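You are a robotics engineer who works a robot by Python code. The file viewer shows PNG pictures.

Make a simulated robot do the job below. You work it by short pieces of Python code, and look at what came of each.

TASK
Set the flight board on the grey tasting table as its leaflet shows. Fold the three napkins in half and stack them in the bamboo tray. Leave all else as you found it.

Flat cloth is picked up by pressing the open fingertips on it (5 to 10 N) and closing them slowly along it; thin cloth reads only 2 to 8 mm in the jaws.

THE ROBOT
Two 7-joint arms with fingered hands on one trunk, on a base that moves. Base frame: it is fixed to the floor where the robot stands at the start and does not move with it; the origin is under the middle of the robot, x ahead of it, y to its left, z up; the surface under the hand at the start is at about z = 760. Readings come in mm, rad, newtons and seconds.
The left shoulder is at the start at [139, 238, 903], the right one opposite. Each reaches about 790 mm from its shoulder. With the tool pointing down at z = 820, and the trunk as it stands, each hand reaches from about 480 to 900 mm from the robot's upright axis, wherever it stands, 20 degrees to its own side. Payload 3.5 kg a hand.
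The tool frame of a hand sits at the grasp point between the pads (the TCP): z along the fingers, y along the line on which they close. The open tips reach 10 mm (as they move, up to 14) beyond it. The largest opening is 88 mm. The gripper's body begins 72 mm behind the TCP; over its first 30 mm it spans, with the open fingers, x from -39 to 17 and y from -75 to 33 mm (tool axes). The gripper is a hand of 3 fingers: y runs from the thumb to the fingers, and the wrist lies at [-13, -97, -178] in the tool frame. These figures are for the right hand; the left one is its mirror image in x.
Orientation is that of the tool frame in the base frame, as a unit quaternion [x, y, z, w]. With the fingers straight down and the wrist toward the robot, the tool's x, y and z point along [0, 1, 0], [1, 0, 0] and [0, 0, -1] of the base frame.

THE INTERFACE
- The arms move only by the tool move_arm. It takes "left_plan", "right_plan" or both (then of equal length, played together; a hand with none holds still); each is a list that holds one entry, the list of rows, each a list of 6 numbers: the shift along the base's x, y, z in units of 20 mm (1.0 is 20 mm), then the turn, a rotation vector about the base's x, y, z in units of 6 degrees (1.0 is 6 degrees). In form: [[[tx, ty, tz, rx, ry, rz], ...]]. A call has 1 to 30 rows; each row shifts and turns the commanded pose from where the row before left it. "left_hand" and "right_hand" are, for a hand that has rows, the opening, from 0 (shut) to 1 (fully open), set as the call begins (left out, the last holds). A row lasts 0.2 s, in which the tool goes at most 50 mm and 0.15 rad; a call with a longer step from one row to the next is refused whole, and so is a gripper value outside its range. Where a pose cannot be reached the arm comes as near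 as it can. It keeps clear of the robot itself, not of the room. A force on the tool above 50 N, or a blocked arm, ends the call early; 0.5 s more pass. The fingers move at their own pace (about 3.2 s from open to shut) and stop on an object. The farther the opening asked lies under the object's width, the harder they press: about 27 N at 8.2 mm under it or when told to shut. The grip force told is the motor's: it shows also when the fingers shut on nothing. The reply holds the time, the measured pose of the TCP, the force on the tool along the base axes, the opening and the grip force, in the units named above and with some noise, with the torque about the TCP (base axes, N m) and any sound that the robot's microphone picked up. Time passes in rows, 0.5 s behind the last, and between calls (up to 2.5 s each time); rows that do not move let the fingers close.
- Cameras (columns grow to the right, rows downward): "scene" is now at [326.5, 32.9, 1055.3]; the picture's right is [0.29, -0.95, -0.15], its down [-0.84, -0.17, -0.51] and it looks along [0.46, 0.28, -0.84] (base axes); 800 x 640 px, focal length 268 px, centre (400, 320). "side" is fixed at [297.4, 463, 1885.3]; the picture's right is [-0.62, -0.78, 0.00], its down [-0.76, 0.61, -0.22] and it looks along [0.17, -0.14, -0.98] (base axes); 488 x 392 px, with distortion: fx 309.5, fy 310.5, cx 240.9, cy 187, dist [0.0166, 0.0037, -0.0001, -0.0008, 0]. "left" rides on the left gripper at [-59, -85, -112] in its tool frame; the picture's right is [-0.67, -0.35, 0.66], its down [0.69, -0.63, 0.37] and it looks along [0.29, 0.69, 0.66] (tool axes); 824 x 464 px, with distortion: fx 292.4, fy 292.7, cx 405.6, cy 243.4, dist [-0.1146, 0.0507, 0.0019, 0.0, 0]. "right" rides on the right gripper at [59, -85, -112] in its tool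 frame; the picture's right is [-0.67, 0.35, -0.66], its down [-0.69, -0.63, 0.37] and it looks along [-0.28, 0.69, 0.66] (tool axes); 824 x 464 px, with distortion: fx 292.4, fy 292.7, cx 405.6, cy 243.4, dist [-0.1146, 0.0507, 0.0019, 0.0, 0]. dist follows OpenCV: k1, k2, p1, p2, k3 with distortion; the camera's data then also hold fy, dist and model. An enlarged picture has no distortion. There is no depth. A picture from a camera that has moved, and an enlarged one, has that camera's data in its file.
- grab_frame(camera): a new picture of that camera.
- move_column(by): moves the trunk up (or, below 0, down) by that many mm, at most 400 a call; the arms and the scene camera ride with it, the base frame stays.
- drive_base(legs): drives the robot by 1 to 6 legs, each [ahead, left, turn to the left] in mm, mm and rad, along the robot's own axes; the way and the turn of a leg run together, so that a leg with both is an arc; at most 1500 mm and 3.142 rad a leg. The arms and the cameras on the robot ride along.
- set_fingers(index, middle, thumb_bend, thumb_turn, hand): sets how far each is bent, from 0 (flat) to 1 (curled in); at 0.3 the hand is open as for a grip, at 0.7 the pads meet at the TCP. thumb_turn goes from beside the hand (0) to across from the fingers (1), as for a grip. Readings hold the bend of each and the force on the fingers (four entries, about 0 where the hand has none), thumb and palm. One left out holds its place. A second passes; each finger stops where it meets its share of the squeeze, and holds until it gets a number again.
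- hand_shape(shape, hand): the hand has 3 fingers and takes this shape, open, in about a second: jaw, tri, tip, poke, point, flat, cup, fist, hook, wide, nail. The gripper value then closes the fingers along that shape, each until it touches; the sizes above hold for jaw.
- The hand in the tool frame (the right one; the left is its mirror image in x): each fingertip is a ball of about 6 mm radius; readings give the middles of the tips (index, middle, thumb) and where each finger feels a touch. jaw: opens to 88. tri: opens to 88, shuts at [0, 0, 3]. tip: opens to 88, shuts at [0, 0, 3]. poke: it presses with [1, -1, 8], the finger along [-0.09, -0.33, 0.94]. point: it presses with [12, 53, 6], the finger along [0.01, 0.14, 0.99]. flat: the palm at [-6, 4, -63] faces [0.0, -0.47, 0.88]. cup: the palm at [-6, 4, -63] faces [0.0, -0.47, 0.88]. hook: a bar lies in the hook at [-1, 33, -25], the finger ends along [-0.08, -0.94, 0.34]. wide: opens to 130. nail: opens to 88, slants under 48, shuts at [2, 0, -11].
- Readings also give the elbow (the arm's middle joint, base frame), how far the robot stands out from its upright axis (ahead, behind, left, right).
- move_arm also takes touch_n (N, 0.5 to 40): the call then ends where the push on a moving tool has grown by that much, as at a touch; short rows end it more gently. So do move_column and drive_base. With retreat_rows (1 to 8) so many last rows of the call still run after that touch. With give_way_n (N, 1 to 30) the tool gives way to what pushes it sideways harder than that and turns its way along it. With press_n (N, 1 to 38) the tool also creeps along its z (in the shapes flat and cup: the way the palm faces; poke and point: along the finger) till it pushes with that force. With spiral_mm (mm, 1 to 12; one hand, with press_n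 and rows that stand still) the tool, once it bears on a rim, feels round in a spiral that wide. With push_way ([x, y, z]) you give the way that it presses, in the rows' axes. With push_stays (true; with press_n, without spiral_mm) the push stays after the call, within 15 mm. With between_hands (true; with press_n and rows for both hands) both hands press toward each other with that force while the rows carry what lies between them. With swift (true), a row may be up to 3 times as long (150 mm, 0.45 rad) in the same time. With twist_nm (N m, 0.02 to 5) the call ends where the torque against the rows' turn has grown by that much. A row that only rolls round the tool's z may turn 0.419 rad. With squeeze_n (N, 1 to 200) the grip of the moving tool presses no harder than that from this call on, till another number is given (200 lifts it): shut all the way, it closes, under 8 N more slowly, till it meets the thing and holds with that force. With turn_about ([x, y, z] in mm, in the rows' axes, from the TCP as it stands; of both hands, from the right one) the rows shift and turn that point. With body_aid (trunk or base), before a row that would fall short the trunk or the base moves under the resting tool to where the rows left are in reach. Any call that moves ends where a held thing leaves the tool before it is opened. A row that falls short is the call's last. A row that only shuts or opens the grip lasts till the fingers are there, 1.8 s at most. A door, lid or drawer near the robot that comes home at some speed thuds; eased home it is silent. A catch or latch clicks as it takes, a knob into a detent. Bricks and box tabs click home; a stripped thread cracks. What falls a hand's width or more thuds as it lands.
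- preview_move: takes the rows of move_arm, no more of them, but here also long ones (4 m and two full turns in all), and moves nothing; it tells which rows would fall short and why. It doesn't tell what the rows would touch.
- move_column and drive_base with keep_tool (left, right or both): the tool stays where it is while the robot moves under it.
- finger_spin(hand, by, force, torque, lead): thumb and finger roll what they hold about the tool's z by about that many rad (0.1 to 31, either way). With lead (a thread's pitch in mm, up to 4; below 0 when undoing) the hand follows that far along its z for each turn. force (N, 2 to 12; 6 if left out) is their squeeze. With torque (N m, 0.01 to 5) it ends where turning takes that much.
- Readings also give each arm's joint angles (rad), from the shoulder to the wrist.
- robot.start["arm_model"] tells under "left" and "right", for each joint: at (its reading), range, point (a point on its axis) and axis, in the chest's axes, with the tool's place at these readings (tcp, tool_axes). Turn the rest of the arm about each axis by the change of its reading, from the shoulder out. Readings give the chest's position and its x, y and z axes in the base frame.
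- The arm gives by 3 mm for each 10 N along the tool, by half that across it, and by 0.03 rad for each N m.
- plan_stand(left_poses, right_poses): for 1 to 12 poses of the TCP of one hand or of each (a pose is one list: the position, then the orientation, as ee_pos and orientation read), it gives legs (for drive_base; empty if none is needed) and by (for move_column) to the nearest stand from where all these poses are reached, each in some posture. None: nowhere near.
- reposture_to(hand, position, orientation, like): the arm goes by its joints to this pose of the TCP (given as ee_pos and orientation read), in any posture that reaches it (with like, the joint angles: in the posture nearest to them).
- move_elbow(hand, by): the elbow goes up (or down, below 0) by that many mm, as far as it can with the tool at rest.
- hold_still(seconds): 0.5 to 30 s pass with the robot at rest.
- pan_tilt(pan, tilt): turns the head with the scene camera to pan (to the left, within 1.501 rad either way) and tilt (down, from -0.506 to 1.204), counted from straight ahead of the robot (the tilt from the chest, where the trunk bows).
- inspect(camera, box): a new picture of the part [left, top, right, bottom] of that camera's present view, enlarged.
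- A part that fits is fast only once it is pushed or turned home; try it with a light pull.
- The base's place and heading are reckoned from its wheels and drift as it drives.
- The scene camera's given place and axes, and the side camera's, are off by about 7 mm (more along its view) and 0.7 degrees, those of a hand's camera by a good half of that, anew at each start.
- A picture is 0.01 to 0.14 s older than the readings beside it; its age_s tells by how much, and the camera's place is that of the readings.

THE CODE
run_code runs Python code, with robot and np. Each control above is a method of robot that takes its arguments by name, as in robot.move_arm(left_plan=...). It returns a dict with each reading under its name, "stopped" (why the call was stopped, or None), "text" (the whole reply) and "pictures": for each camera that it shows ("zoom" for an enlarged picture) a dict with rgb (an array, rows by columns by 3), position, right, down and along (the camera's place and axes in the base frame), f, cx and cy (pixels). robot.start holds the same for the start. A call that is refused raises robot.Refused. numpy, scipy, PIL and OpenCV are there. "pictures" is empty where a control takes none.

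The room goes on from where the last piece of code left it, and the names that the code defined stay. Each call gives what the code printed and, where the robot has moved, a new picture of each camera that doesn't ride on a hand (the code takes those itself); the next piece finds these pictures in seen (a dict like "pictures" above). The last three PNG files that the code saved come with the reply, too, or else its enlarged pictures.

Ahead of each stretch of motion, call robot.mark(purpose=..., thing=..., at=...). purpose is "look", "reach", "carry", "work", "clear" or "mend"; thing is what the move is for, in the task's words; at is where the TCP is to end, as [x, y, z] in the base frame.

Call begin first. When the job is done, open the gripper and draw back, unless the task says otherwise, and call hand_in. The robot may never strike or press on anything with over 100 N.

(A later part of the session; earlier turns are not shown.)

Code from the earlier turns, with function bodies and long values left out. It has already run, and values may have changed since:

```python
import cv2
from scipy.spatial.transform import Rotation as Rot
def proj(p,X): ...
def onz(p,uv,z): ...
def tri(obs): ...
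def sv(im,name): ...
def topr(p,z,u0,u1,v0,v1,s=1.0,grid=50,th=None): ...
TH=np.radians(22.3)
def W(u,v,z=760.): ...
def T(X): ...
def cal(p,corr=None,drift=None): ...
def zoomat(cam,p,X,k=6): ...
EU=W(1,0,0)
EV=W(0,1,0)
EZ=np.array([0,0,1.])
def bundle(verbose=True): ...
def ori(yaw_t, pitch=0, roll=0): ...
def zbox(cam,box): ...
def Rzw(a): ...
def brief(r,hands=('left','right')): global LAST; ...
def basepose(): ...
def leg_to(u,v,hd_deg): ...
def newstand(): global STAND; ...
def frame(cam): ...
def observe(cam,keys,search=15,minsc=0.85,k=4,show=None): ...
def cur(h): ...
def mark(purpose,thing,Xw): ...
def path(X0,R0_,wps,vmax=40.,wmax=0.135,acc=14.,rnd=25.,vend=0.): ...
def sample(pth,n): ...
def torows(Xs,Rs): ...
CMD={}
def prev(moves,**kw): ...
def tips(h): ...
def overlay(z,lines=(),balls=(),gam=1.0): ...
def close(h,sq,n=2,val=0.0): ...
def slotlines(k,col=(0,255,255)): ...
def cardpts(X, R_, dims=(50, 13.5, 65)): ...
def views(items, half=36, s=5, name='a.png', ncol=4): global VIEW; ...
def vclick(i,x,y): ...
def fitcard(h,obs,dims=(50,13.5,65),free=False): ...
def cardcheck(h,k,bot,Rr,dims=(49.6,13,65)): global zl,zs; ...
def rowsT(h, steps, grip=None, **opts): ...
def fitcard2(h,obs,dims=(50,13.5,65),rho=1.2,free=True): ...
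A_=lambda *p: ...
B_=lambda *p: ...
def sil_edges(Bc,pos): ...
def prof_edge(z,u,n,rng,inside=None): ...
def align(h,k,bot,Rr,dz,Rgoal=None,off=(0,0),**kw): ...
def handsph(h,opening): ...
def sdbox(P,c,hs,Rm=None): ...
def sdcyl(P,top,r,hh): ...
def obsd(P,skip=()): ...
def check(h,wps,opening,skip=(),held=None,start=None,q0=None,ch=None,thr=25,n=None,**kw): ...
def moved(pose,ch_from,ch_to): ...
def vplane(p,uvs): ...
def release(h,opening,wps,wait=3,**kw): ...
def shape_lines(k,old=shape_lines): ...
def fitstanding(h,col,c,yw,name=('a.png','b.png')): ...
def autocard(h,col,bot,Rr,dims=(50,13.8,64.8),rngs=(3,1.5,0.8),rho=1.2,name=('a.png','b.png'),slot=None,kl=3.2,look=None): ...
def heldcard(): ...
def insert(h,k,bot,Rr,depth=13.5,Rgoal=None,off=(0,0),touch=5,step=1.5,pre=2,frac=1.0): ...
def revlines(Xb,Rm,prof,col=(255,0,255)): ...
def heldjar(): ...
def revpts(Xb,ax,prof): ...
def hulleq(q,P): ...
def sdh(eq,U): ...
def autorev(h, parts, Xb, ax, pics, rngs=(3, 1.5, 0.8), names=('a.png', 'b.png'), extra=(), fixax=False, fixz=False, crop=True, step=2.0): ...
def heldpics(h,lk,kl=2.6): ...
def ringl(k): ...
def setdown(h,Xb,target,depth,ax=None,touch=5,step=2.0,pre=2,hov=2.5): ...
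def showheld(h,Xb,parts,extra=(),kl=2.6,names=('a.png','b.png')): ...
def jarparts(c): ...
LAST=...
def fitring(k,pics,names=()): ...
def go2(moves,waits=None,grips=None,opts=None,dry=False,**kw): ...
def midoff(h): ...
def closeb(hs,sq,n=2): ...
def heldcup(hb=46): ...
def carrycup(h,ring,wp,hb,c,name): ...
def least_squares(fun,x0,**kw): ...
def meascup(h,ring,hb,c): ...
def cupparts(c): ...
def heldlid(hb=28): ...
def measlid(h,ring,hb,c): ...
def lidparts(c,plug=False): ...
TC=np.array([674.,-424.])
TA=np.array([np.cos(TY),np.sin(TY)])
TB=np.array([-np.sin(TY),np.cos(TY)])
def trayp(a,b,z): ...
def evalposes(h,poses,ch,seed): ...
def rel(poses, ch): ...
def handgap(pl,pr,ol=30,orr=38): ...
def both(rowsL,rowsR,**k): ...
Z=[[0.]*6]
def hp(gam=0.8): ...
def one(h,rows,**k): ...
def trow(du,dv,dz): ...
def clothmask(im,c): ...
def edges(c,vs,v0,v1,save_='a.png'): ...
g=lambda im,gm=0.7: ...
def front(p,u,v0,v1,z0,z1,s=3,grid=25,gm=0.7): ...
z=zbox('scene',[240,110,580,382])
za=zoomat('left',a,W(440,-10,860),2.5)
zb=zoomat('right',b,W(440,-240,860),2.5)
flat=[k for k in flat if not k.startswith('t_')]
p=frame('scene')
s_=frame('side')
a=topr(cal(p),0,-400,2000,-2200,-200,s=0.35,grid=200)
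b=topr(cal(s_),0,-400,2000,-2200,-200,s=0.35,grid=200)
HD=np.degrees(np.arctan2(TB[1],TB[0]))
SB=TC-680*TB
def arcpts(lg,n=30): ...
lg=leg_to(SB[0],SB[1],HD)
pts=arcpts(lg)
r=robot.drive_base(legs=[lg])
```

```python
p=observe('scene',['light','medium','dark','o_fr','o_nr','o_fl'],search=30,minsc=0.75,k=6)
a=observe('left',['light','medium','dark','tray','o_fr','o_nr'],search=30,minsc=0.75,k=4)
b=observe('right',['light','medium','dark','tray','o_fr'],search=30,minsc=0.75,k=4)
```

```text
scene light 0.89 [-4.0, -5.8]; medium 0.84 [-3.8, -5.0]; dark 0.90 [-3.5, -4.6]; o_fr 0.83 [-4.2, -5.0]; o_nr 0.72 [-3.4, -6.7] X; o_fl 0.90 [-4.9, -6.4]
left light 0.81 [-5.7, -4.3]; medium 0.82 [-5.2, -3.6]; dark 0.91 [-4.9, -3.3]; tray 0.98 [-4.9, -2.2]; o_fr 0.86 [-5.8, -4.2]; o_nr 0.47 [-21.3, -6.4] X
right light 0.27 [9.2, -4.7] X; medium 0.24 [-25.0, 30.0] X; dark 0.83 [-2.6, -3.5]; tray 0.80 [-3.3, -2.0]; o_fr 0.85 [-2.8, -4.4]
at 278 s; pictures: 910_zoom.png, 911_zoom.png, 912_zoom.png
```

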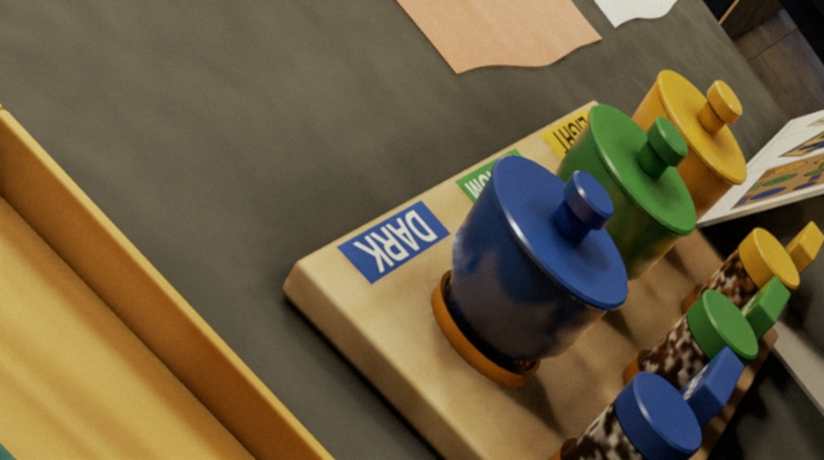

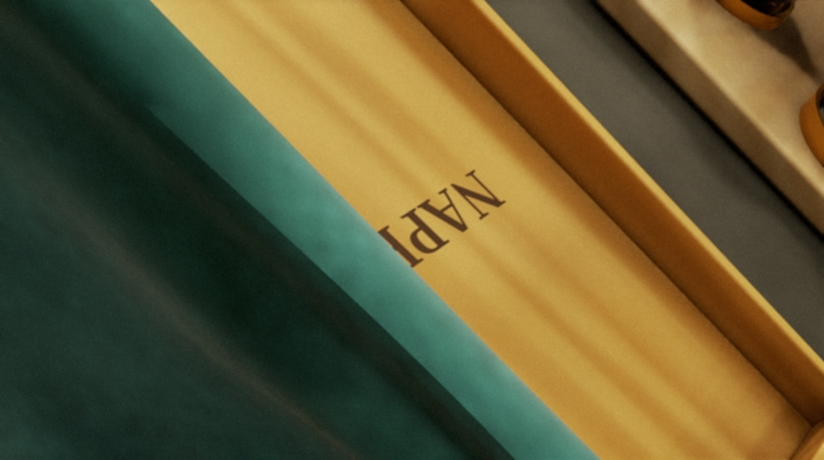

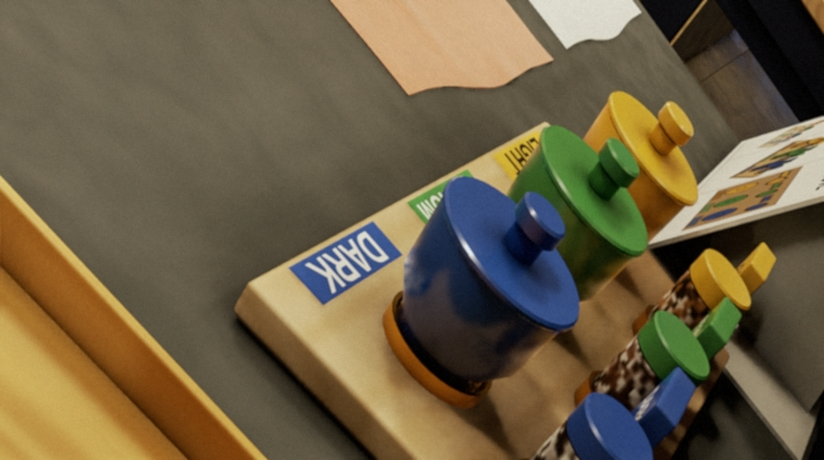

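```python
bundle(); brief(LAST); print(T(basepose()[0]),np.degrees(basepose()[1]-TH))
def traylines():
    rect=lambda a,b,z:np.array([trayp(-a,-b,z),trayp(a,-b,z),trayp(a,b,z),trayp(-a,b,z),trayp(-a,-b,z)])
    den=lambda L:np.vstack([np.linspace(L[i],L[i+1],12) for i in range(len(L)-1)])
    return [(den(rect(145.5,87,790)),(255,0,0)),(den(rect(139.5,81,790)),(0,0,255)),(den(rect(139.5,81,766)),(0,255,0))]
def tab(X): d=T(X)[:2]-TC; return np.array([d@TA,d@TB,X[2]]).round(1)
a=frame('left'); b=frame('right')
za=zoomat('left',a,trayp(0,40,780),2); zb=zoomat('right',b,trayp(0,40,780),2)
sv(np.vstack([overlay(za,traylines()),overlay(zb,traylines())]),'h.png')
print(tab(cur('left')[0]),tab(cur('right')[0]))
```

```text
side [0.11, 0.09, -0.13] [ 4.7 -0.5  0.6]
scene [0.33, 0.44, 0.02] [-0.3  3.8  0.6]
left [0.01, -0.17, -0.13] [-0.2 -2.6  5. ]
right [-0.12, -0.3, 0.29] [ 0.1  0.3 -1.4]
stand 1 [0.7 0.4] -0.22
stand 2 [ 1.4 -0.1] -0.27
stand 3 [ 1.8 -0.5] -0.41
stand 4 [ 0.7 -0.1] -0.01
stand 5 [ 0.7 -0.6] 0.03
stand 6 [-0. -0.] 0.0
stand 7 [2.6 5.4] -0.11
rms 0.32 [('jb', 'scene', np.float64(1.1)), ('tray', 'right27', np.float64(1.1))]
t 276.6 stopped: None {}
  left [ 598.3 -557.9  929.3] yaw 79.8 z [-0.002, -0.006, -1.0] F [ 1.2 -0.3 -0.3] w 3.8 gf 14.5 ff [0.0, 0.0, 0.0, 0.0, 0.1, 0.0] q [2.33, 1.15, -1.11, 2.0, 2.16, -2.06, 2.01]
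  right [ 793.2 -587.1  930.4] yaw 85.6 z [-0.001, -0.006, -1.0] F [-1.2  1.3 -0.3] w 8.4 gf 15.3 ff [0.0, 0.0, 0.0, 0.0, 0.0, 0.1] q [2.44, 1.21, -1.25, 2.03, 2.15, -1.94, 1.95]
[  622.1 -1126.9     0. ] 82.95682194889906
[ -66.4 -138.7  929.3] [ 130.  -154.6  930.4]
at 278 s; pictures: h.png
```

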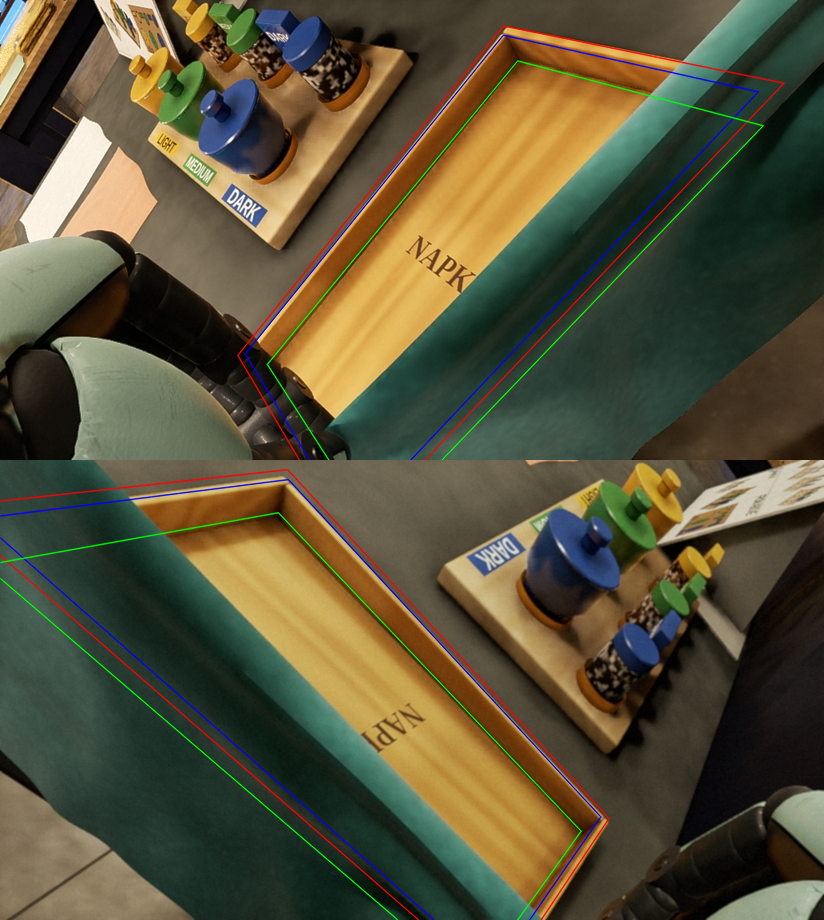

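```python
ZZ={}
ZZ['lR']=zoomat('left',a,trayp(140,81,780),6); ZZ['rR']=zoomat('right',b,trayp(140,81,780),6); ZZ['rL']=zoomat('right',b,trayp(-140,81,780),6); ZZ['lL']=zoomat('left',a,trayp(-130,81,780),6)
sv(np.vstack([np.hstack([overlay(ZZ['lL'],traylines()),overlay(ZZ['lR'],traylines())]),np.hstack([overlay(ZZ['rL'],traylines()),overlay(ZZ['rR'],traylines())])]),'h.png')
zs=zbox('side',[228,18,334,103]); sv(cv2.resize(overlay(zs,traylines()),None,fx=2,fy=2,interpolation=cv2.INTER_CUBIC),'b.png'); print(ZZ['lR']['rgb'].shape)
```

```text
(460, 824, 3)
at 278 s; pictures: h.png, b.png
```

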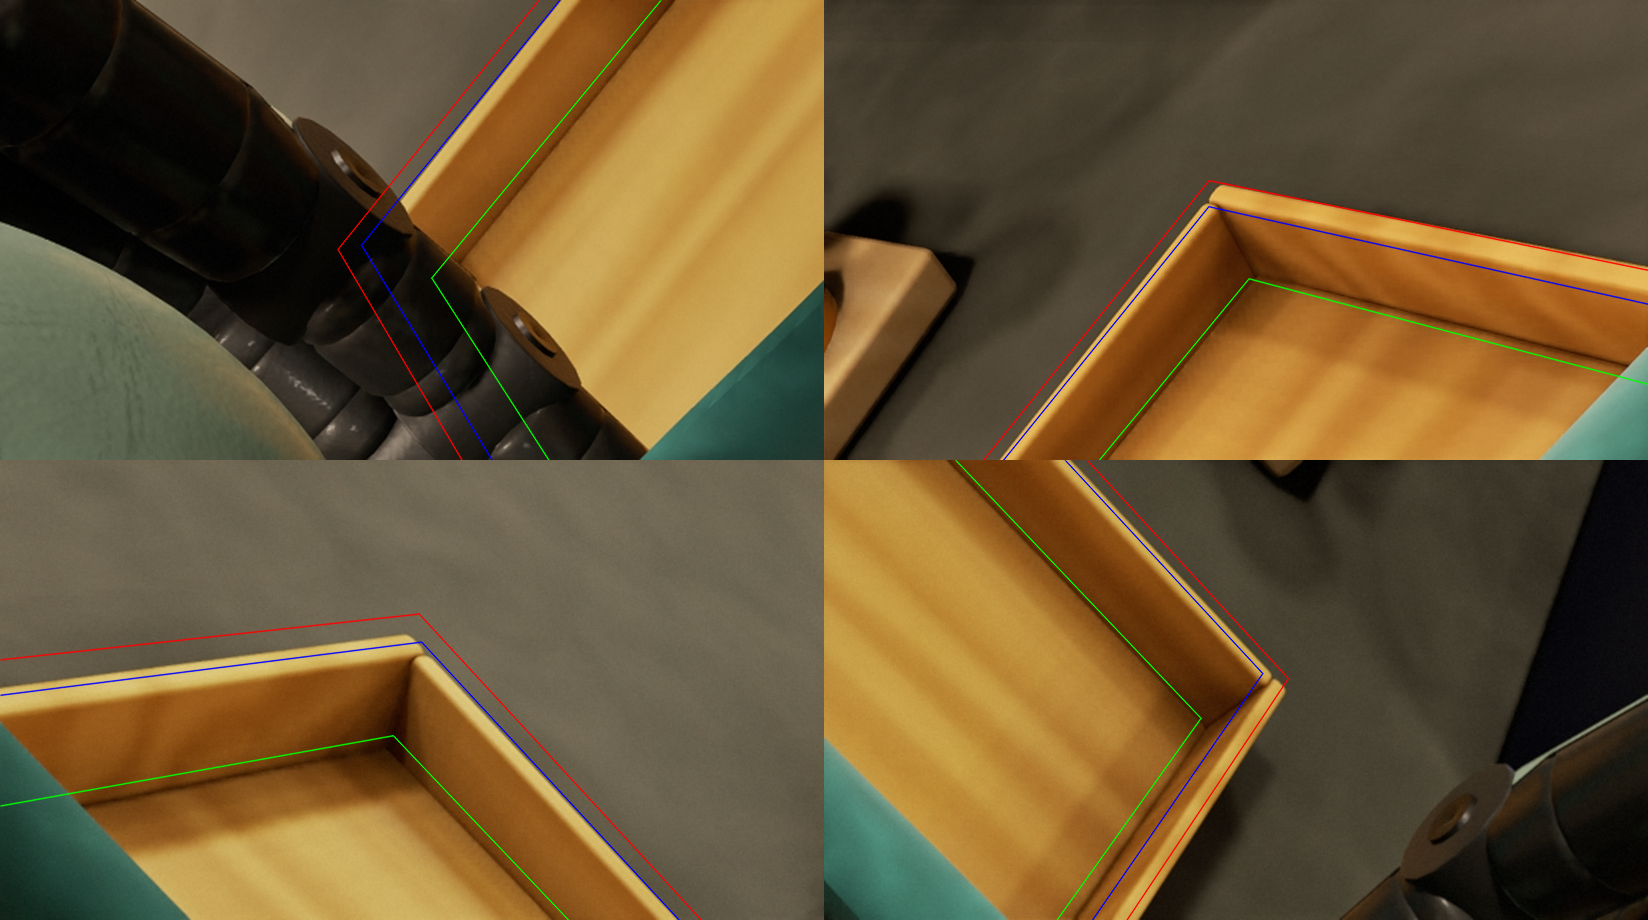

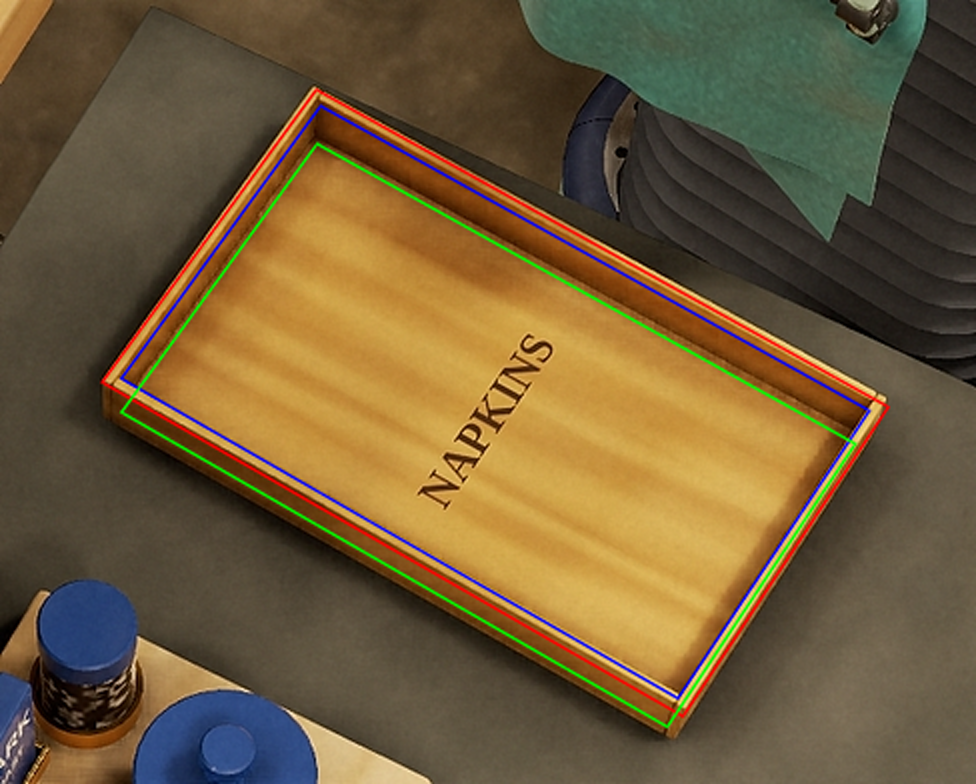

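```python
def t2(*obs):
    o=tri([(cal(p_),uv) for p_,uv in obs]); return o
try:
    P1=t2((ZZ['lR'],(432,276)),(ZZ['rR'],(382,266))); P2=t2((ZZ['lR'],(396,208)),(ZZ['rR'],(440,224)))
    print(P1,P2)
    P1=P1[0] if isinstance(P1,tuple) else P1; P2=P2[0] if isinstance(P2,tuple) else P2
    print(tab(P1),tab(P2))
    print(tab(np.ravel(onz(cal(ZZ['rL']),(401,283),P1[2]))),tab(np.ravel(onz(cal(ZZ['rL']),(412,200),P2[2]))))
    for uv in [(319/2,143/2),(852/2,432/2)]: print('floor',tab(np.ravel(onz(cal(zs),uv,P1[2]))))
    for uv in [(319/2,102/2),(870/2,407/2),(675/2,692/2),(120/2,378/2)]: print('top',tab(np.ravel(onz(cal(zs),uv,P2[2]))))
except Exception as e: print('err',e)
```

```text
(array([893.4, -12.1, 762.6]), [[-1.0, -1.0], [-1.0, 0.9]]) (array([893.4, -13.3, 786.3]), [[-1.4, -1.5], [-1.5, 1.2]])
[142.6  83.7 762.6] [142.3  82.5 786.3]
[-140.    85.1  762.6] [-138.9   79.1  786.3]
floor [139.6 -84.  762.6]
floor [-135.5  -87.5  762.6]
top [142.  -84.9 786.3]
top [-139.   -85.2  786.3]
top [-137.1   77.1  786.3]
top [141.   79.1 786.3]
at 278 s; pictures: none, as the robot has not moved
```

```python
TC=TC+1.5*TA-1.5*TB
def laypath(h,a,bend,zend,pitch=18,z0=905,b0=-112):
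    y=HD+(-3 if h=='left' else 3)
    return [(trayp(a,b0,z0),ori(y,3)),(trayp(a,-50,z0-17),ori(y,8)),(trayp(a,bend-50,zend+62),ori(y,13)),(trayp(a,bend-15,zend+19),ori(y,pitch)),(trayp(a,bend,zend),ori(y,pitch))]
wl=laypath('left',-97.5,61,781); wr=laypath('right',99.5,52,781)
check('left',wl,6,thr=40); check('right',wr,8,thr=40)
sm=prev({'left':wl,'right':wr},vmax=24,acc=7)
print([round(np.linalg.norm(sm['left'][0][i]-sm['right'][0][i]),1) for i in range(len(sm['left'][0]))])
print([handgap((sm['left'][0][i],sm['left'][1][i]),(sm['right'][0][i],sm['right'][1][i]),6,8) for i in range(len(sm['left'][0]))])
for h,w in(('left',wl),('right',wr)):
    for op in (6,20):
        S,rad=handsph(h,op); P=np.array([tab(x) for x in w[-1][0]+w[-1][1].apply(S)])
        lowm=(P[:,2]-rad)<791; print(h,op,'b max of low parts',(P[lowm,1]+rad[lowm]).max(),'z min',(P[:,2]-rad).min())
```

```text
ik err 0.0 margin j4 0.47 q [1.83, 1.02, -1.13, 1.67, 1.1, -1.43, 1.62] elbow [ 298.9 -641.4  901.5] {'table': (8.3, 10, 1.0), 'tray': (0.7, 1, 1.0)}
 ik err 0.0 margin j4 0.49 q [1.91, 0.87, -1.2, 1.58, 1.09, -1.38, 1.58] elbow [1015.4 -710.3  905.1] {'table': (8.0, 10, 1.0), 'tray': (3.0, 10, 1.0)}
15 rows: every row is in reach
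[np.float64(197.1), np.float64(197.5), np.float64(198.5), np.float64(200.2), np.float64(199.3), np.float64(197.3), np.float64(197.2), np.float64(197.2), np.float64(197.2), np.float64(197.2), np.float64(197.2), np.float64(197.2), np.float64(197.2), np.float64(197.2), np.float64(197.2), np.float64(197.2)]
[40.0, 40.4, 41.4, 43.1, 42.8, 41.5, 41.8, 42.1, 42.4, 42.7, 43.1, 43.4, 43.6, 43.7, 43.7, 43.7]
left 6 b max of low parts 85.7 z min 769.3
left 20 b max of low parts 84.6 z min 767.2
right 6 b max of low parts 76.7 z min 769.3
right 20 b max of low parts 75.6 z min 767.2
at 278 s; pictures: scene, side
```

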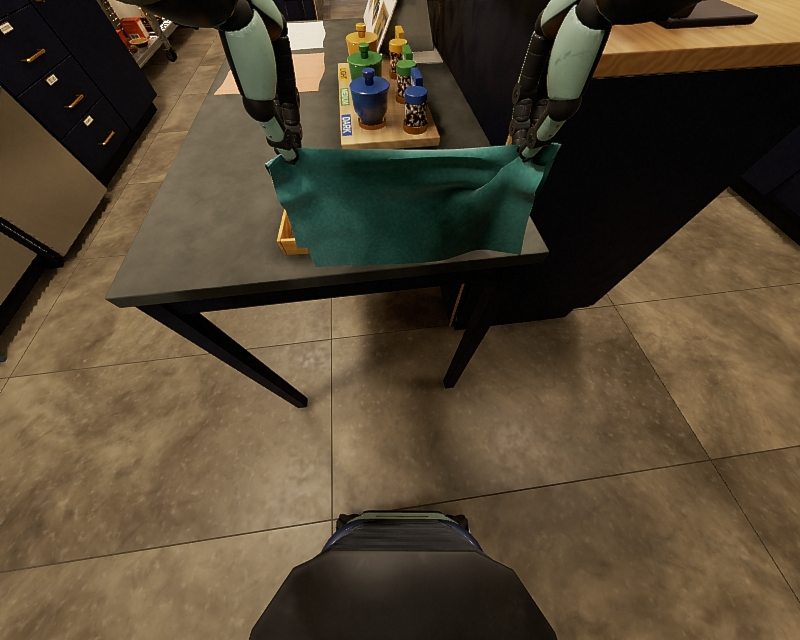

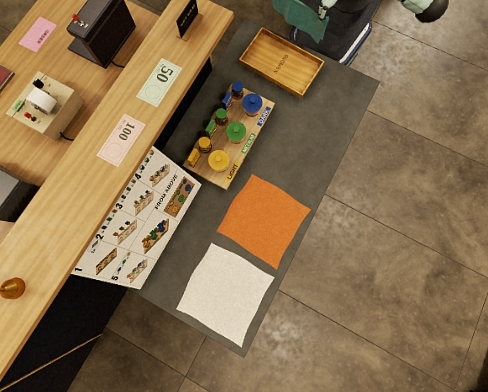

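```python
def pairrows(wps,half=None,**kw):
    # wps: (centre world, line yaw deg (facing dir), pitch); rigid pair, starts from the measured poses
    (Xl,Rl),(Xr,Rr)=cur('left'),cur('right'); C0=(Xl+Xr)/2; d=T(Xl-Xr); y0=np.degrees(np.arctan2(d[1],d[0]))-90; h0=np.linalg.norm(Xl-Xr)/2; half=half or h0
    pth=path(C0,ori(y0),[(c,ori(y,p_)) for c,y,p_ in wps],**kw); n=int(np.ceil(pth[0][-1])); Cs,Rs=sample(pth,n); out={}
    for h,sg,X0,R0 in(('left',1,Xl,Rl),('right',-1,Xr,Rr)):
        eR=R0*(Rzw(np.radians(-3*sg))*Rs[0]).inv(); eX=X0-(C0+sg*h0*Rs[0].apply([1,0,0])); Xs=[];RR=[]
        for i in range(n+1):
            f=max(0,1-i/5); Xs.append(Cs[i]+sg*(half+(h0-half)*f)*Rs[i].apply([1,0,0])+eX*f); RR.append(Rot.from_rotvec(eR.as_rotvec()*f)*Rzw(np.radians(-3*sg))*Rs[i])
        out[h]=(np.array(Xs),Rot.concatenate(RR))
    return out
wp=[(trayp(-0.5,-112,905),HD-1,3),(trayp(-0.5,-50,888),HD-1.5,8),(trayp(-0.5,6,843),HD-2,13),(trayp(-0.5,41,800),HD-2.6,18),(trayp(-0.5,56,781),HD-2.6,18)]
o=pairrows(wp,vmax=24,acc=7)
for h in o: print(h,[tab(x).tolist() for x in o[h][0]])
print(robot.preview_move(**{h+'_plan':[torows(*o[h])] for h in o})['text'].split('\n')[0])
```

```text
left [[-67.9, -137.2, 929.3], [-70.3, -135.2, 927.5], [-76.5, -129.8, 922.7], [-86.5, -121.2, 914.8], [-97.4, -107.0, 905.0], [-99.0, -85.5, 898.3], [-99.0, -63.1, 892.2], [-99.0, -42.0, 883.1], [-99.0, -23.7, 869.2], [-99.0, -5.6, 854.9], [-99.0, 11.7, 839.7], [-99.0, 26.8, 822.2], [-98.9, 41.1, 805.1], [-98.9, 51.6, 792.2], [-98.9, 58.0, 784.1], [-98.9, 60.5, 781.0]]
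right [[128.5, -153.1, 930.4], [126.2, -150.1, 928.4], [120.2, -142.3, 923.3], [110.4, -129.6, 915.2], [99.7, -111.3, 905.2], [98.0, -89.6, 898.3], [98.0, -67.9, 892.2], [98.0, -47.3, 883.1], [98.0, -29.5, 869.2], [98.0, -12.0, 854.9], [98.0, 4.6, 839.7], [98.0, 19.0, 822.3], [97.9, 32.5, 805.1], [97.9, 42.7, 792.2], [97.9, 49.1, 784.1], [97.9, 51.5, 781.0]]
every row is in reach
at 278 s; pictures: scene, side
```

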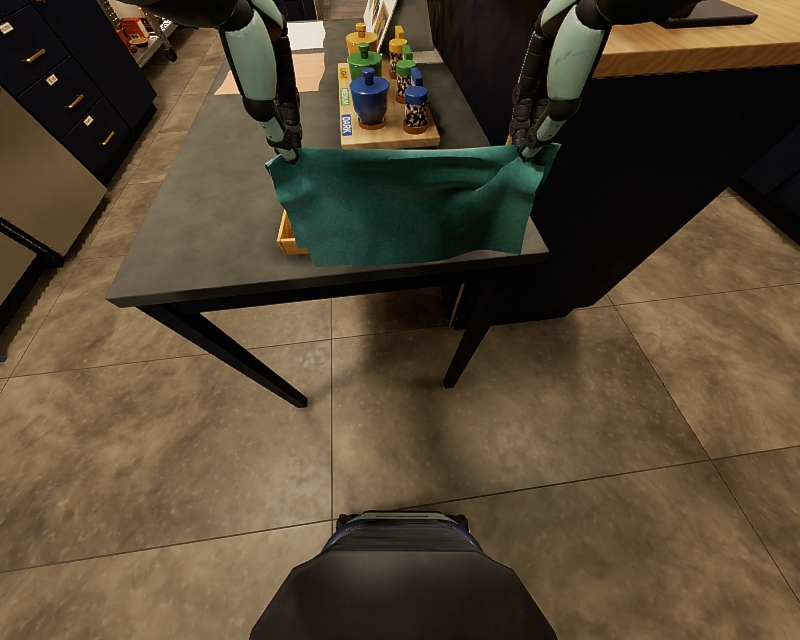

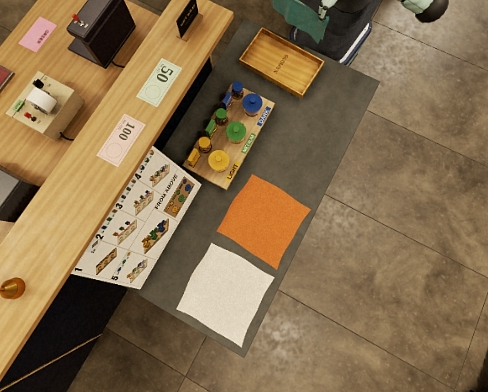

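```python
wp=[(trayp(-0.5,-112,905),HD-1,3),(trayp(-0.5,-50,888),HD-1.5,8),(trayp(-0.5,6,843),HD-2,14),(trayp(-0.5,40,800),HD-2.6,20),(trayp(-0.5,54,782),HD-2.6,20)]
o=pairrows(wp,vmax=22,acc=6)
mark('carry','teal napkin',o['left'][0][-1])
r=both(torows(*o['left']),torows(*o['right']))
print(tab(cur('left')[0]),tab(cur('right')[0]))
def traytop(name='b.png',z=772,s=2.6):
    zs=zbox('side',[228,18,334,103]); im=topr(cal(zs),z,*( (lambda c:(c[0]-125,c[0]+110,c[1]-165,c[1]+165))(Rzw(-TH-np.radians(HD)).apply(trayp(0,0,0)))),s=s,grid=0,th=TH+np.radians(HD))
    for b_ in range(-100,101,20):
        k=int((110-b_)*s); cv2.line(im,(0,k),(12,k),(255,255,255),1); cv2.putText(im,str(b_),(14,k+4),0,0.4,(255,255,0),1)
    for a_ in range(-140,141,20):
        k=int((a_+165)*s); cv2.line(im,(k,0),(k,10),(255,255,255),1); cv2.putText(im,str(a_),(k-10,22),0,0.35,(255,255,0),1)
    sv(im,name); return im
traytop(); hp();
```

```text
t 282.0 stopped: None {}
  left [ 579.9 -360.8  781.9] yaw 80.4 z [0.054, 0.337, -0.94] F [ 1.2 -0.7  0.7] w 3.8 gf 14.8 ff [0.1, 0.1, 0.1, 0.0, 0.0, 0.0] q [1.76, 1.03, -1.04, 1.71, 1.05, -1.41, 1.55]
  right [ 776.5 -383.   782.8] yaw 86.5 z [0.017, 0.338, -0.941] F [-1.1  1.4 -1.6] w 8.4 gf 15.2 ff [0.0, 0.0, 0.0, 0.0, 0.1, 0.1] q [1.95, 0.88, -1.26, 1.61, 1.07, -1.4, 1.69]
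   [[-2.2, 6.0, 3.0], [8.9, 4.0, 0.5], [-0.8, -3.4, 0.6]] [[4.5, 10.9, 1.5], [-8.5, 6.7, 3.6], [0.8, 0.8, 0.5]]
[-99.7  58.2 781.9] [ 97.9  49.4 782.8]
at 282 s; pictures: scene, side, b.png, h.png
```

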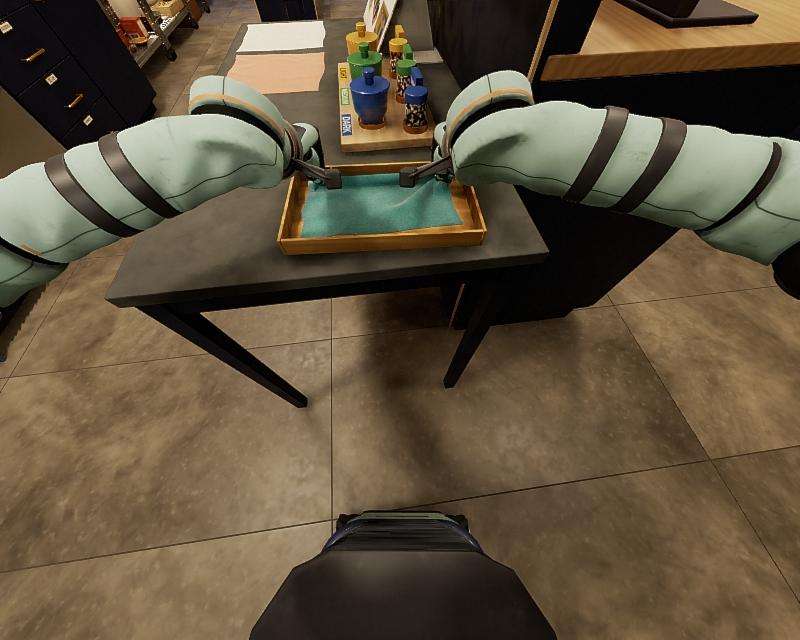

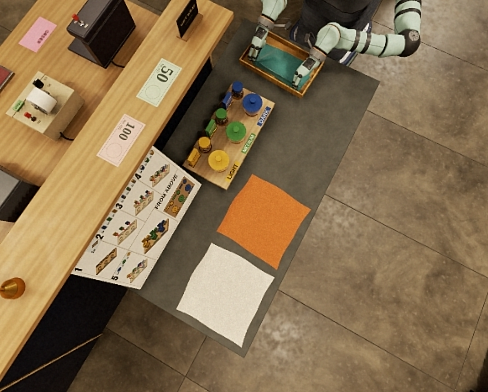

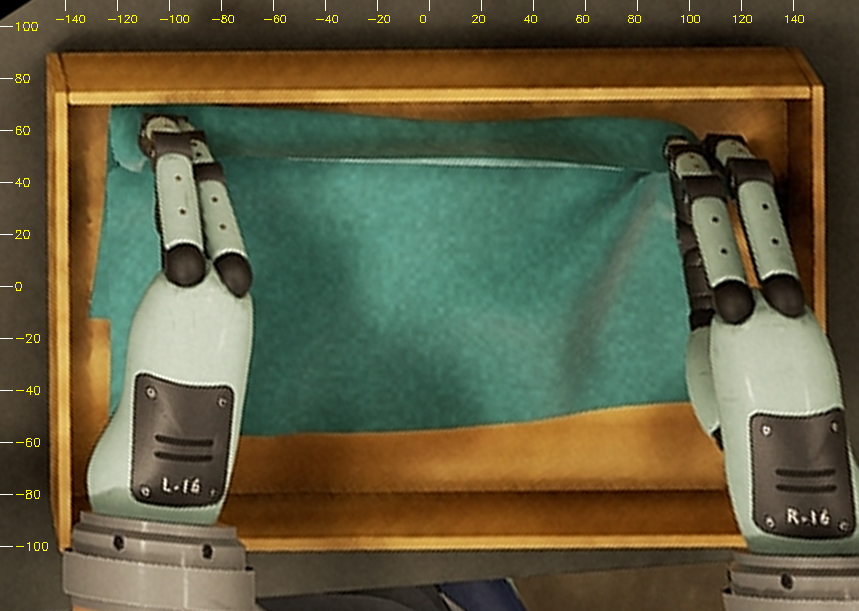

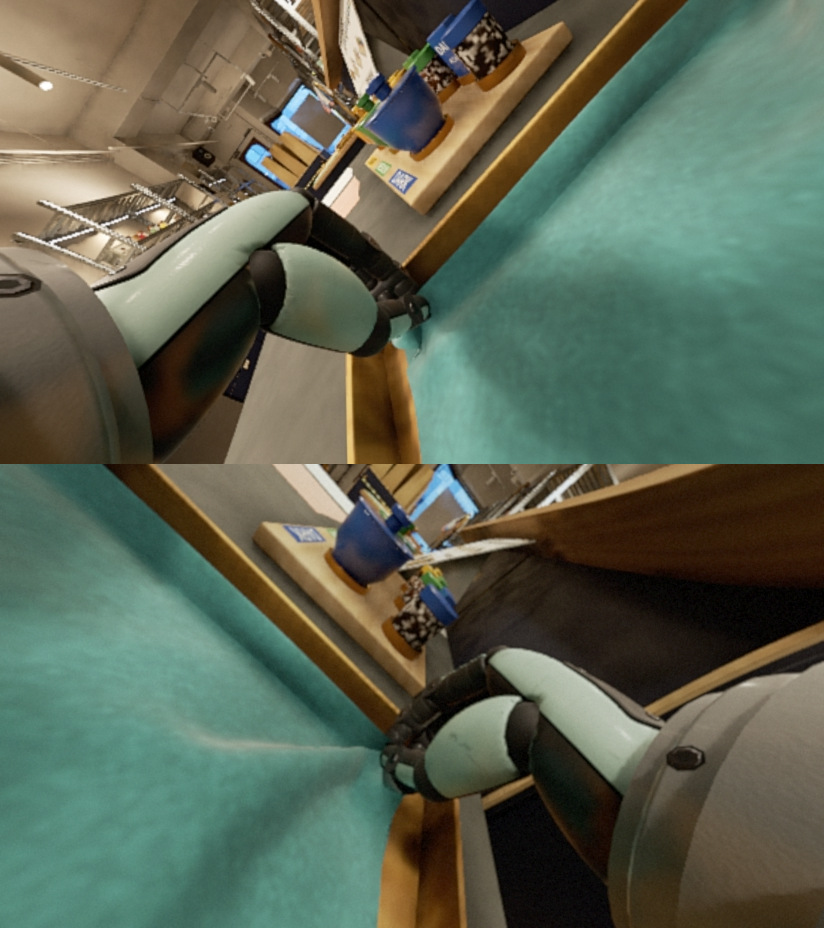

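```python
wp=[(trayp(1,56,830),HD-1,12),(trayp(1,64,928),HD,6)]
o=pairrows(wp,vmax=22,acc=6)
print(robot.preview_move(**{h+'_plan':[torows(*o[h])] for h in o})['text'].split('\n')[0])
for h in o: check(h,[(o[h][0][-1],o[h][1][-1])],6,thr=70)
```

```text
every row is in reach
 ik err 0.0 margin j4 0.8 q [2.13, 0.91, -0.99, 1.28, 1.64, -1.8, 1.36] elbow [ 350.5 -632.8  976.9] {'table': (8.9, 10, 0.0), 'tray': (2.2, 6, 0.0)}
 ik err 0.0 margin j1 0.74 q [2.23, 0.74, -1.08, 1.1, 1.64, -1.67, 1.24] elbow [ 956.6 -698.1  989.8] {'counter': (55.4, 15, 1.0), 'table': (9.9, 10, 0.0), 'tray': (4.9, 10, 0.0)}
at 282 s; pictures: scene, side
```

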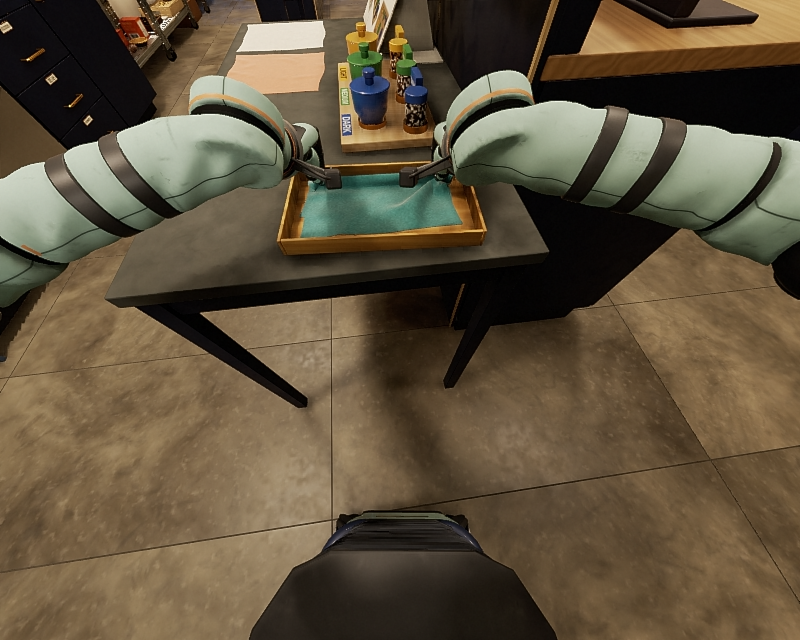

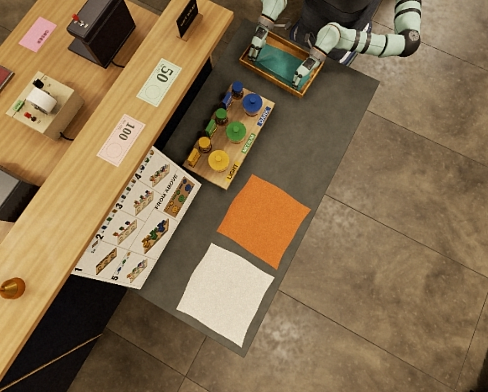

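```python
mark('mend','teal napkin',o['left'][0][-1])
r=both(torows(*o['left'])+Z,torows(*o['right'])+Z)
print(tab(cur('left')[0]),tab(cur('right')[0]))
zs=zbox('side',[228,10,344,103]); sv(cv2.resize(g(zs['rgb']),None,fx=2,fy=2,interpolation=cv2.INTER_CUBIC),'b.png')
zc=zbox('scene',[260,60,510,260]); sv(g(zc['rgb']),'a.png'); a,b=hp();
```

```text
t 284.5 stopped: None {}
  left [ 582.5 -354.5  927.6] yaw 83.0 z [0.021, 0.102, -0.995] F [ 0.9  0.8 -0.9] w 3.8 gf 14.9 ff [0.0, 0.0, 0.1, 0.0, 0.1, 0.0] q [2.13, 0.91, -0.97, 1.27, 1.64, -1.79, 1.35]
  right [ 779.5 -368.   928.5] yaw 89.2 z [0.001, 0.114, -0.993] F [-1.8  1.5  0.1] w 8.4 gf 15.1 ff [0.0, 0.0, 0.0, 0.1, 0.1, 0.0] q [2.26, 0.76, -1.15, 1.11, 1.66, -1.62, 1.24]
   [[-2.2, 6.0, 3.0], [8.9, 4.0, 0.5], [-1.1, -2.8, 1.4]] [[4.5, 10.9, 1.5], [-8.5, 6.7, 3.6], [1.0, -0.3, -0.2]]
[-97.5  64.6 927.6] [100.   64.5 928.5]
at 285 s; pictures: scene, side, b.png, a.png, h.png
```

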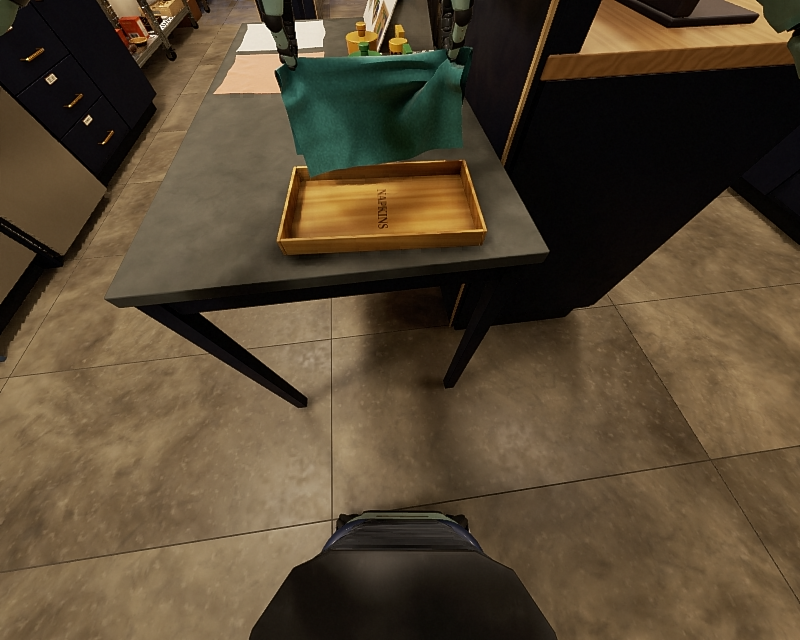

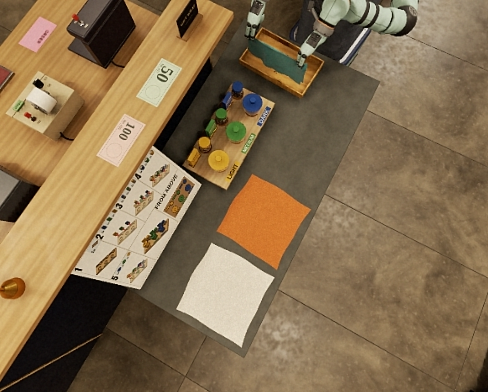

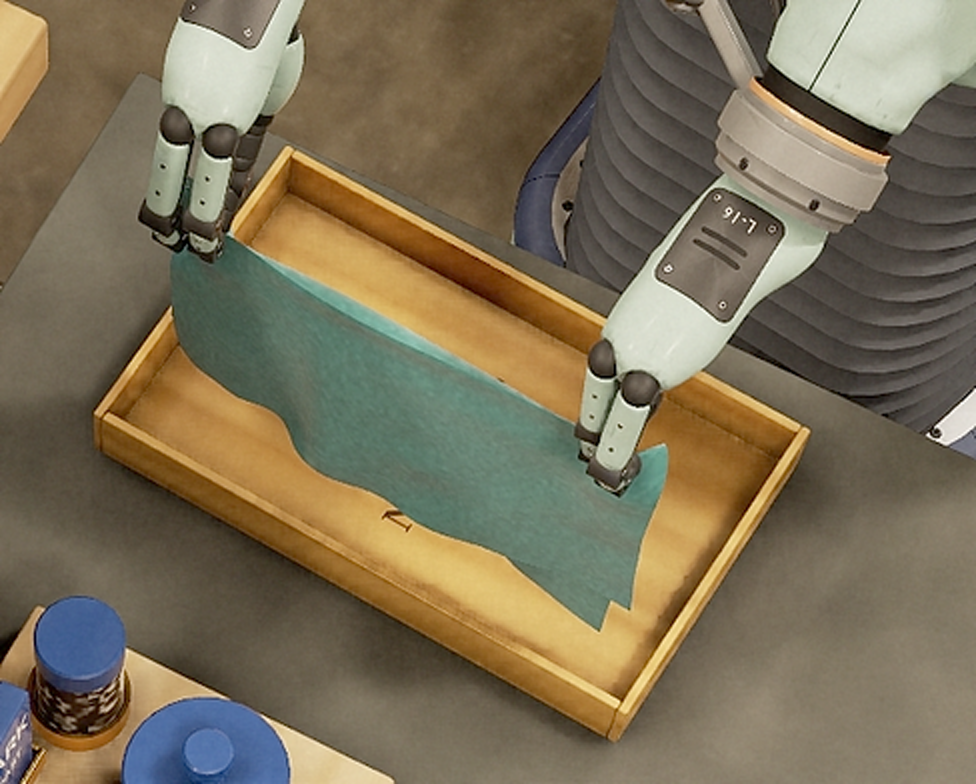

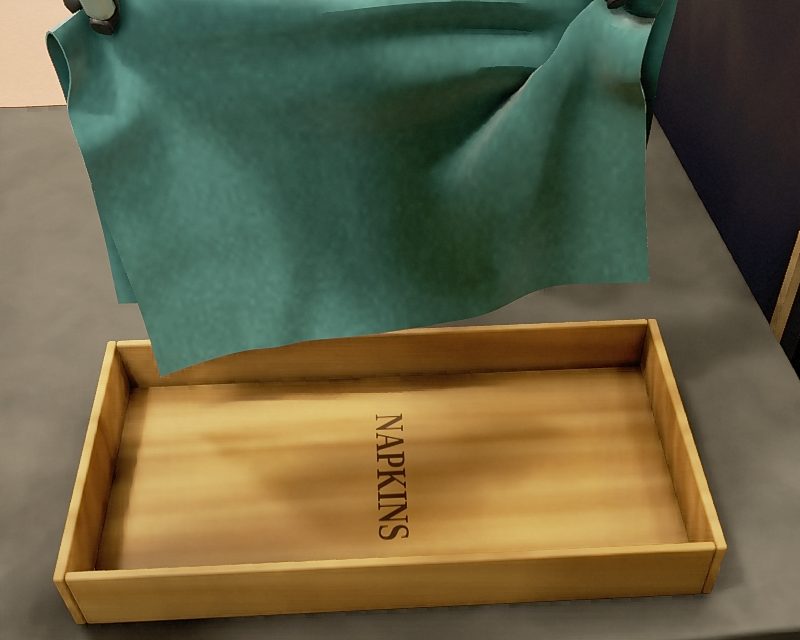

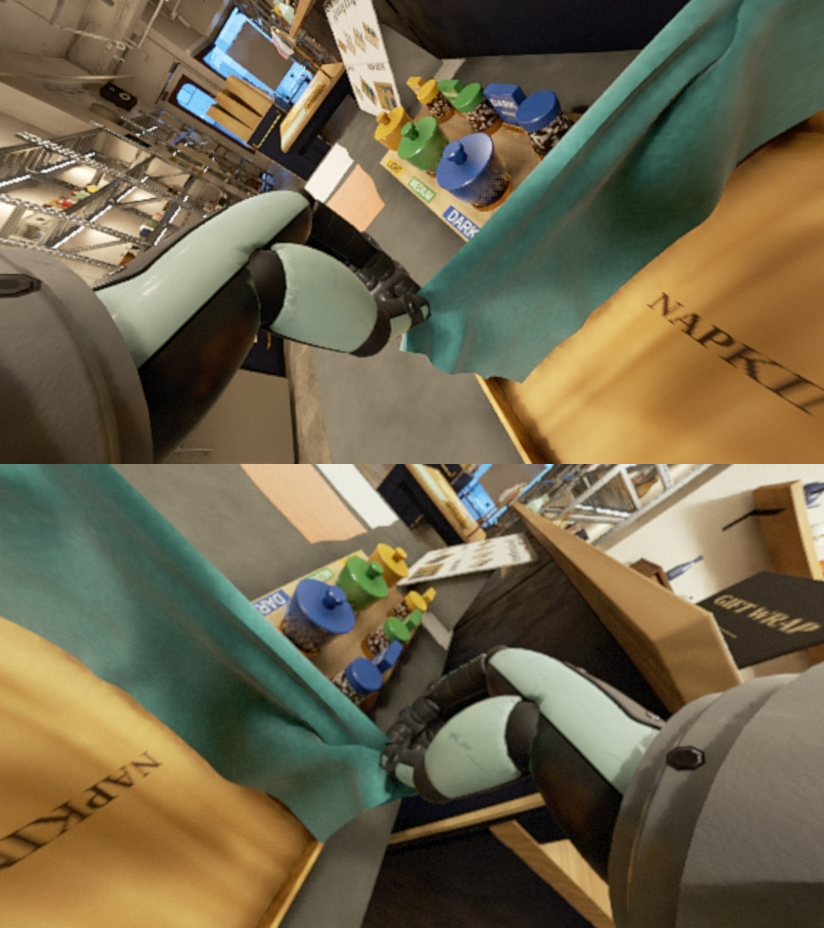

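```python
for nm,obs in (('near-left',[(zc,(161,376)),(zs,(631/2,609/2)),(a,(522,382))]),('far-left',[(zc,(119,303)),(zs,(599/2,631/2))]),('near-right',[(zc,(650,281)),(b,(319,840-464))])):
    P,e=t2(*obs); print(nm,tab(P),e)
# far edge points from the side camera at z=824
for uv in [(508,558),(400,510),(305,460),(275,412),(195,366)]: print([tab(onz(cal(zs),np.array(uv)/2,z_)).tolist() for z_ in(820,826)])
# near edge points from the scene picture intersected with left camera edge
im=a['rgb'].astype(np.uint8); m=clothmask(im,'t')
for uv in [(240,352),(330,338),(420,327),(500,308),(560,286)]:
    zs_=np.arange(775,840,0.5); P=np.array([onz(cal(zc),np.array(uv,float),z_) for z_ in zs_]); 
    for nm,pic in(('L',a),('R',b)):
        m=clothmask(pic['rgb'].astype(np.uint8),'t'); u=np.round(proj(cal(pic),P)).astype(int); ok=(u[:,0]>=0)&(u[:,0]<824)&(u[:,1]>=0)&(u[:,1]<464)
        mm=np.where(ok,m[np.clip(u[:,1],0,463),np.clip(u[:,0],0,823)],False); i=np.where(mm[:-1]&~mm[1:]&ok[1:])[0]
        print(uv,nm,[tab(P[k]).tolist() for k in i[-1:]],end=' ')
    print()
```

```text
near-left [-115.5   45.6  794.2] [[-8.1, -4.7], [-8.7, 0.9], [0.8, 7.9]]
far-left [-123.2   69.4  815.4] [[10.7, -1.7], [5.6, 1.4]]
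near-right [128.4  54.2 823.8] [[-3.6, 1.2], [1.9, 1.4]]
[[-65.7, 64.7, 820.0], [-66.9, 68.4, 826.0]]
[[-11.8, 70.6, 820.0], [-13.3, 74.3, 826.0]]
[[38.1, 72.5, 820.0], [36.3, 76.1, 826.0]]
[[62.8, 59.0, 820.0], [60.9, 62.7, 826.0]]
[[106.6, 58.8, 820.0], [104.4, 62.5, 826.0]]
(240, 352) L [[-75.1, 69.7, 788.0]] (240, 352) R [[-74.6, 67.2, 789.5]] 
(330, 338) L [[-26.3, 56.1, 801.5]] (330, 338) R [[-26.2, 55.2, 802.0]] 
(420, 327) L [[18.9, 54.9, 806.0]] (420, 327) R [[18.9, 54.9, 806.0]] 
(500, 308) L [] (500, 308) R [[63.9, 105.9, 785.5]] 
(560, 286) L [[93.1, 90.8, 804.0]] (560, 286) R [[102.6, 145.0, 775.0]]
at 285 s; pictures: none, as the robot has not moved
```

```python
wp=[(trayp(0,71,910),HD,6),(trayp(0,58,893),HD,6),(trayp(0,54,871),HD,6),(trayp(0,-5,811),HD,8),(trayp(0,-40,785),HD,10)]
o=pairrows(wp,vmax=14,acc=5,rnd=8)
print([tab(x).tolist() for x in o['left'][0]])
pv=robot.preview_move(**{h+'_plan':[torows(*o[h])] for h in o})['text'].split('\n')[0]; print(pv)
for h in o: check(h,[(o[h][0][i],o[h][1][i]) for i in(4,8,12,-1)],6,thr=40)
assert 'every row' in pv
mark('work','teal napkin',o['left'][0][-1])
r=both(torows(*o['left']),torows(*o['right']))
print(tab(cur('left')[0]),tab(cur('right')[0]))
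traytop(z=768); hp(); zc=zbox('scene',[265,110,505,302]); sv(g(zc['rgb']),'a.png')
```

```text
[[-97.5, 64.6, 927.6], [-97.7, 65.6, 925.0], [-98.2, 68.0, 918.2], [-98.7, 68.7, 907.1], [-98.7, 60.8, 896.6], [-98.7, 56.4, 884.4], [-98.7, 53.5, 871.5], [-98.7, 44.8, 861.6], [-98.7, 35.5, 852.2], [-98.7, 26.2, 842.8], [-98.7, 16.9, 833.3], [-98.7, 7.7, 823.9], [-98.7, -1.6, 814.5], [-98.7, -11.7, 806.0], [-98.7, -22.4, 798.1], [-98.7, -31.8, 791.1], [-98.7, -37.7, 786.7], [-98.7, -40.0, 785.0]]
every row is in reach
 ik err 0.0 margin j4 0.49 q [1.83, 1.14, -1.09, 2.02, 1.4, -1.75, 1.86] elbow [ 269.2 -654.8  916.1] {'table': (13.5, 10, 1.0), 'tray': (7.6, 12, 1.0)}
 ik err 0.0 margin j4 0.61 q [1.95, 1.0, -1.21, 1.91, 1.37, -1.64, 1.8] elbow [1042.4 -726.5  928. ] {'table': (13.5, 10, 1.0), 'tray': (7.6, 12, 1.0)}
t 288.8 stopped: None {}
  left [ 573.5 -459.4  785.3] yaw 83.3 z [0.019, 0.174, -0.985] F [2.3 1.1 0.3] w 3.8 gf 15.2 ff [0.0, 0.0, 0.1, 0.1, 0.0, 0.0] q [1.83, 1.14, -1.09, 2.02, 1.4, -1.75, 1.86]
  right [ 771.4 -472.7  784.2] yaw 89.2 z [0.006, 0.168, -0.986] F [-2.8  1.3  2.1] w 8.4 gf 15.3 ff [0.1, 0.1, 0.0, 0.0, 0.1, 0.1] q [2.01, 1.0, -1.28, 1.9, 1.38, -1.59, 1.8]
   [[-2.2, 6.0, 3.0], [8.9, 4.0, 0.5], [-1.1, -2.8, 1.4]] [[4.5, 10.9, 1.5], [-8.5, 6.7, 3.6], [1.0, -0.3, -0.2]]
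[-99.3 -40.7 785.3] [ 99.  -40.5 784.2]
at 289 s; pictures: scene, side, b.png, h.png, a.png
```

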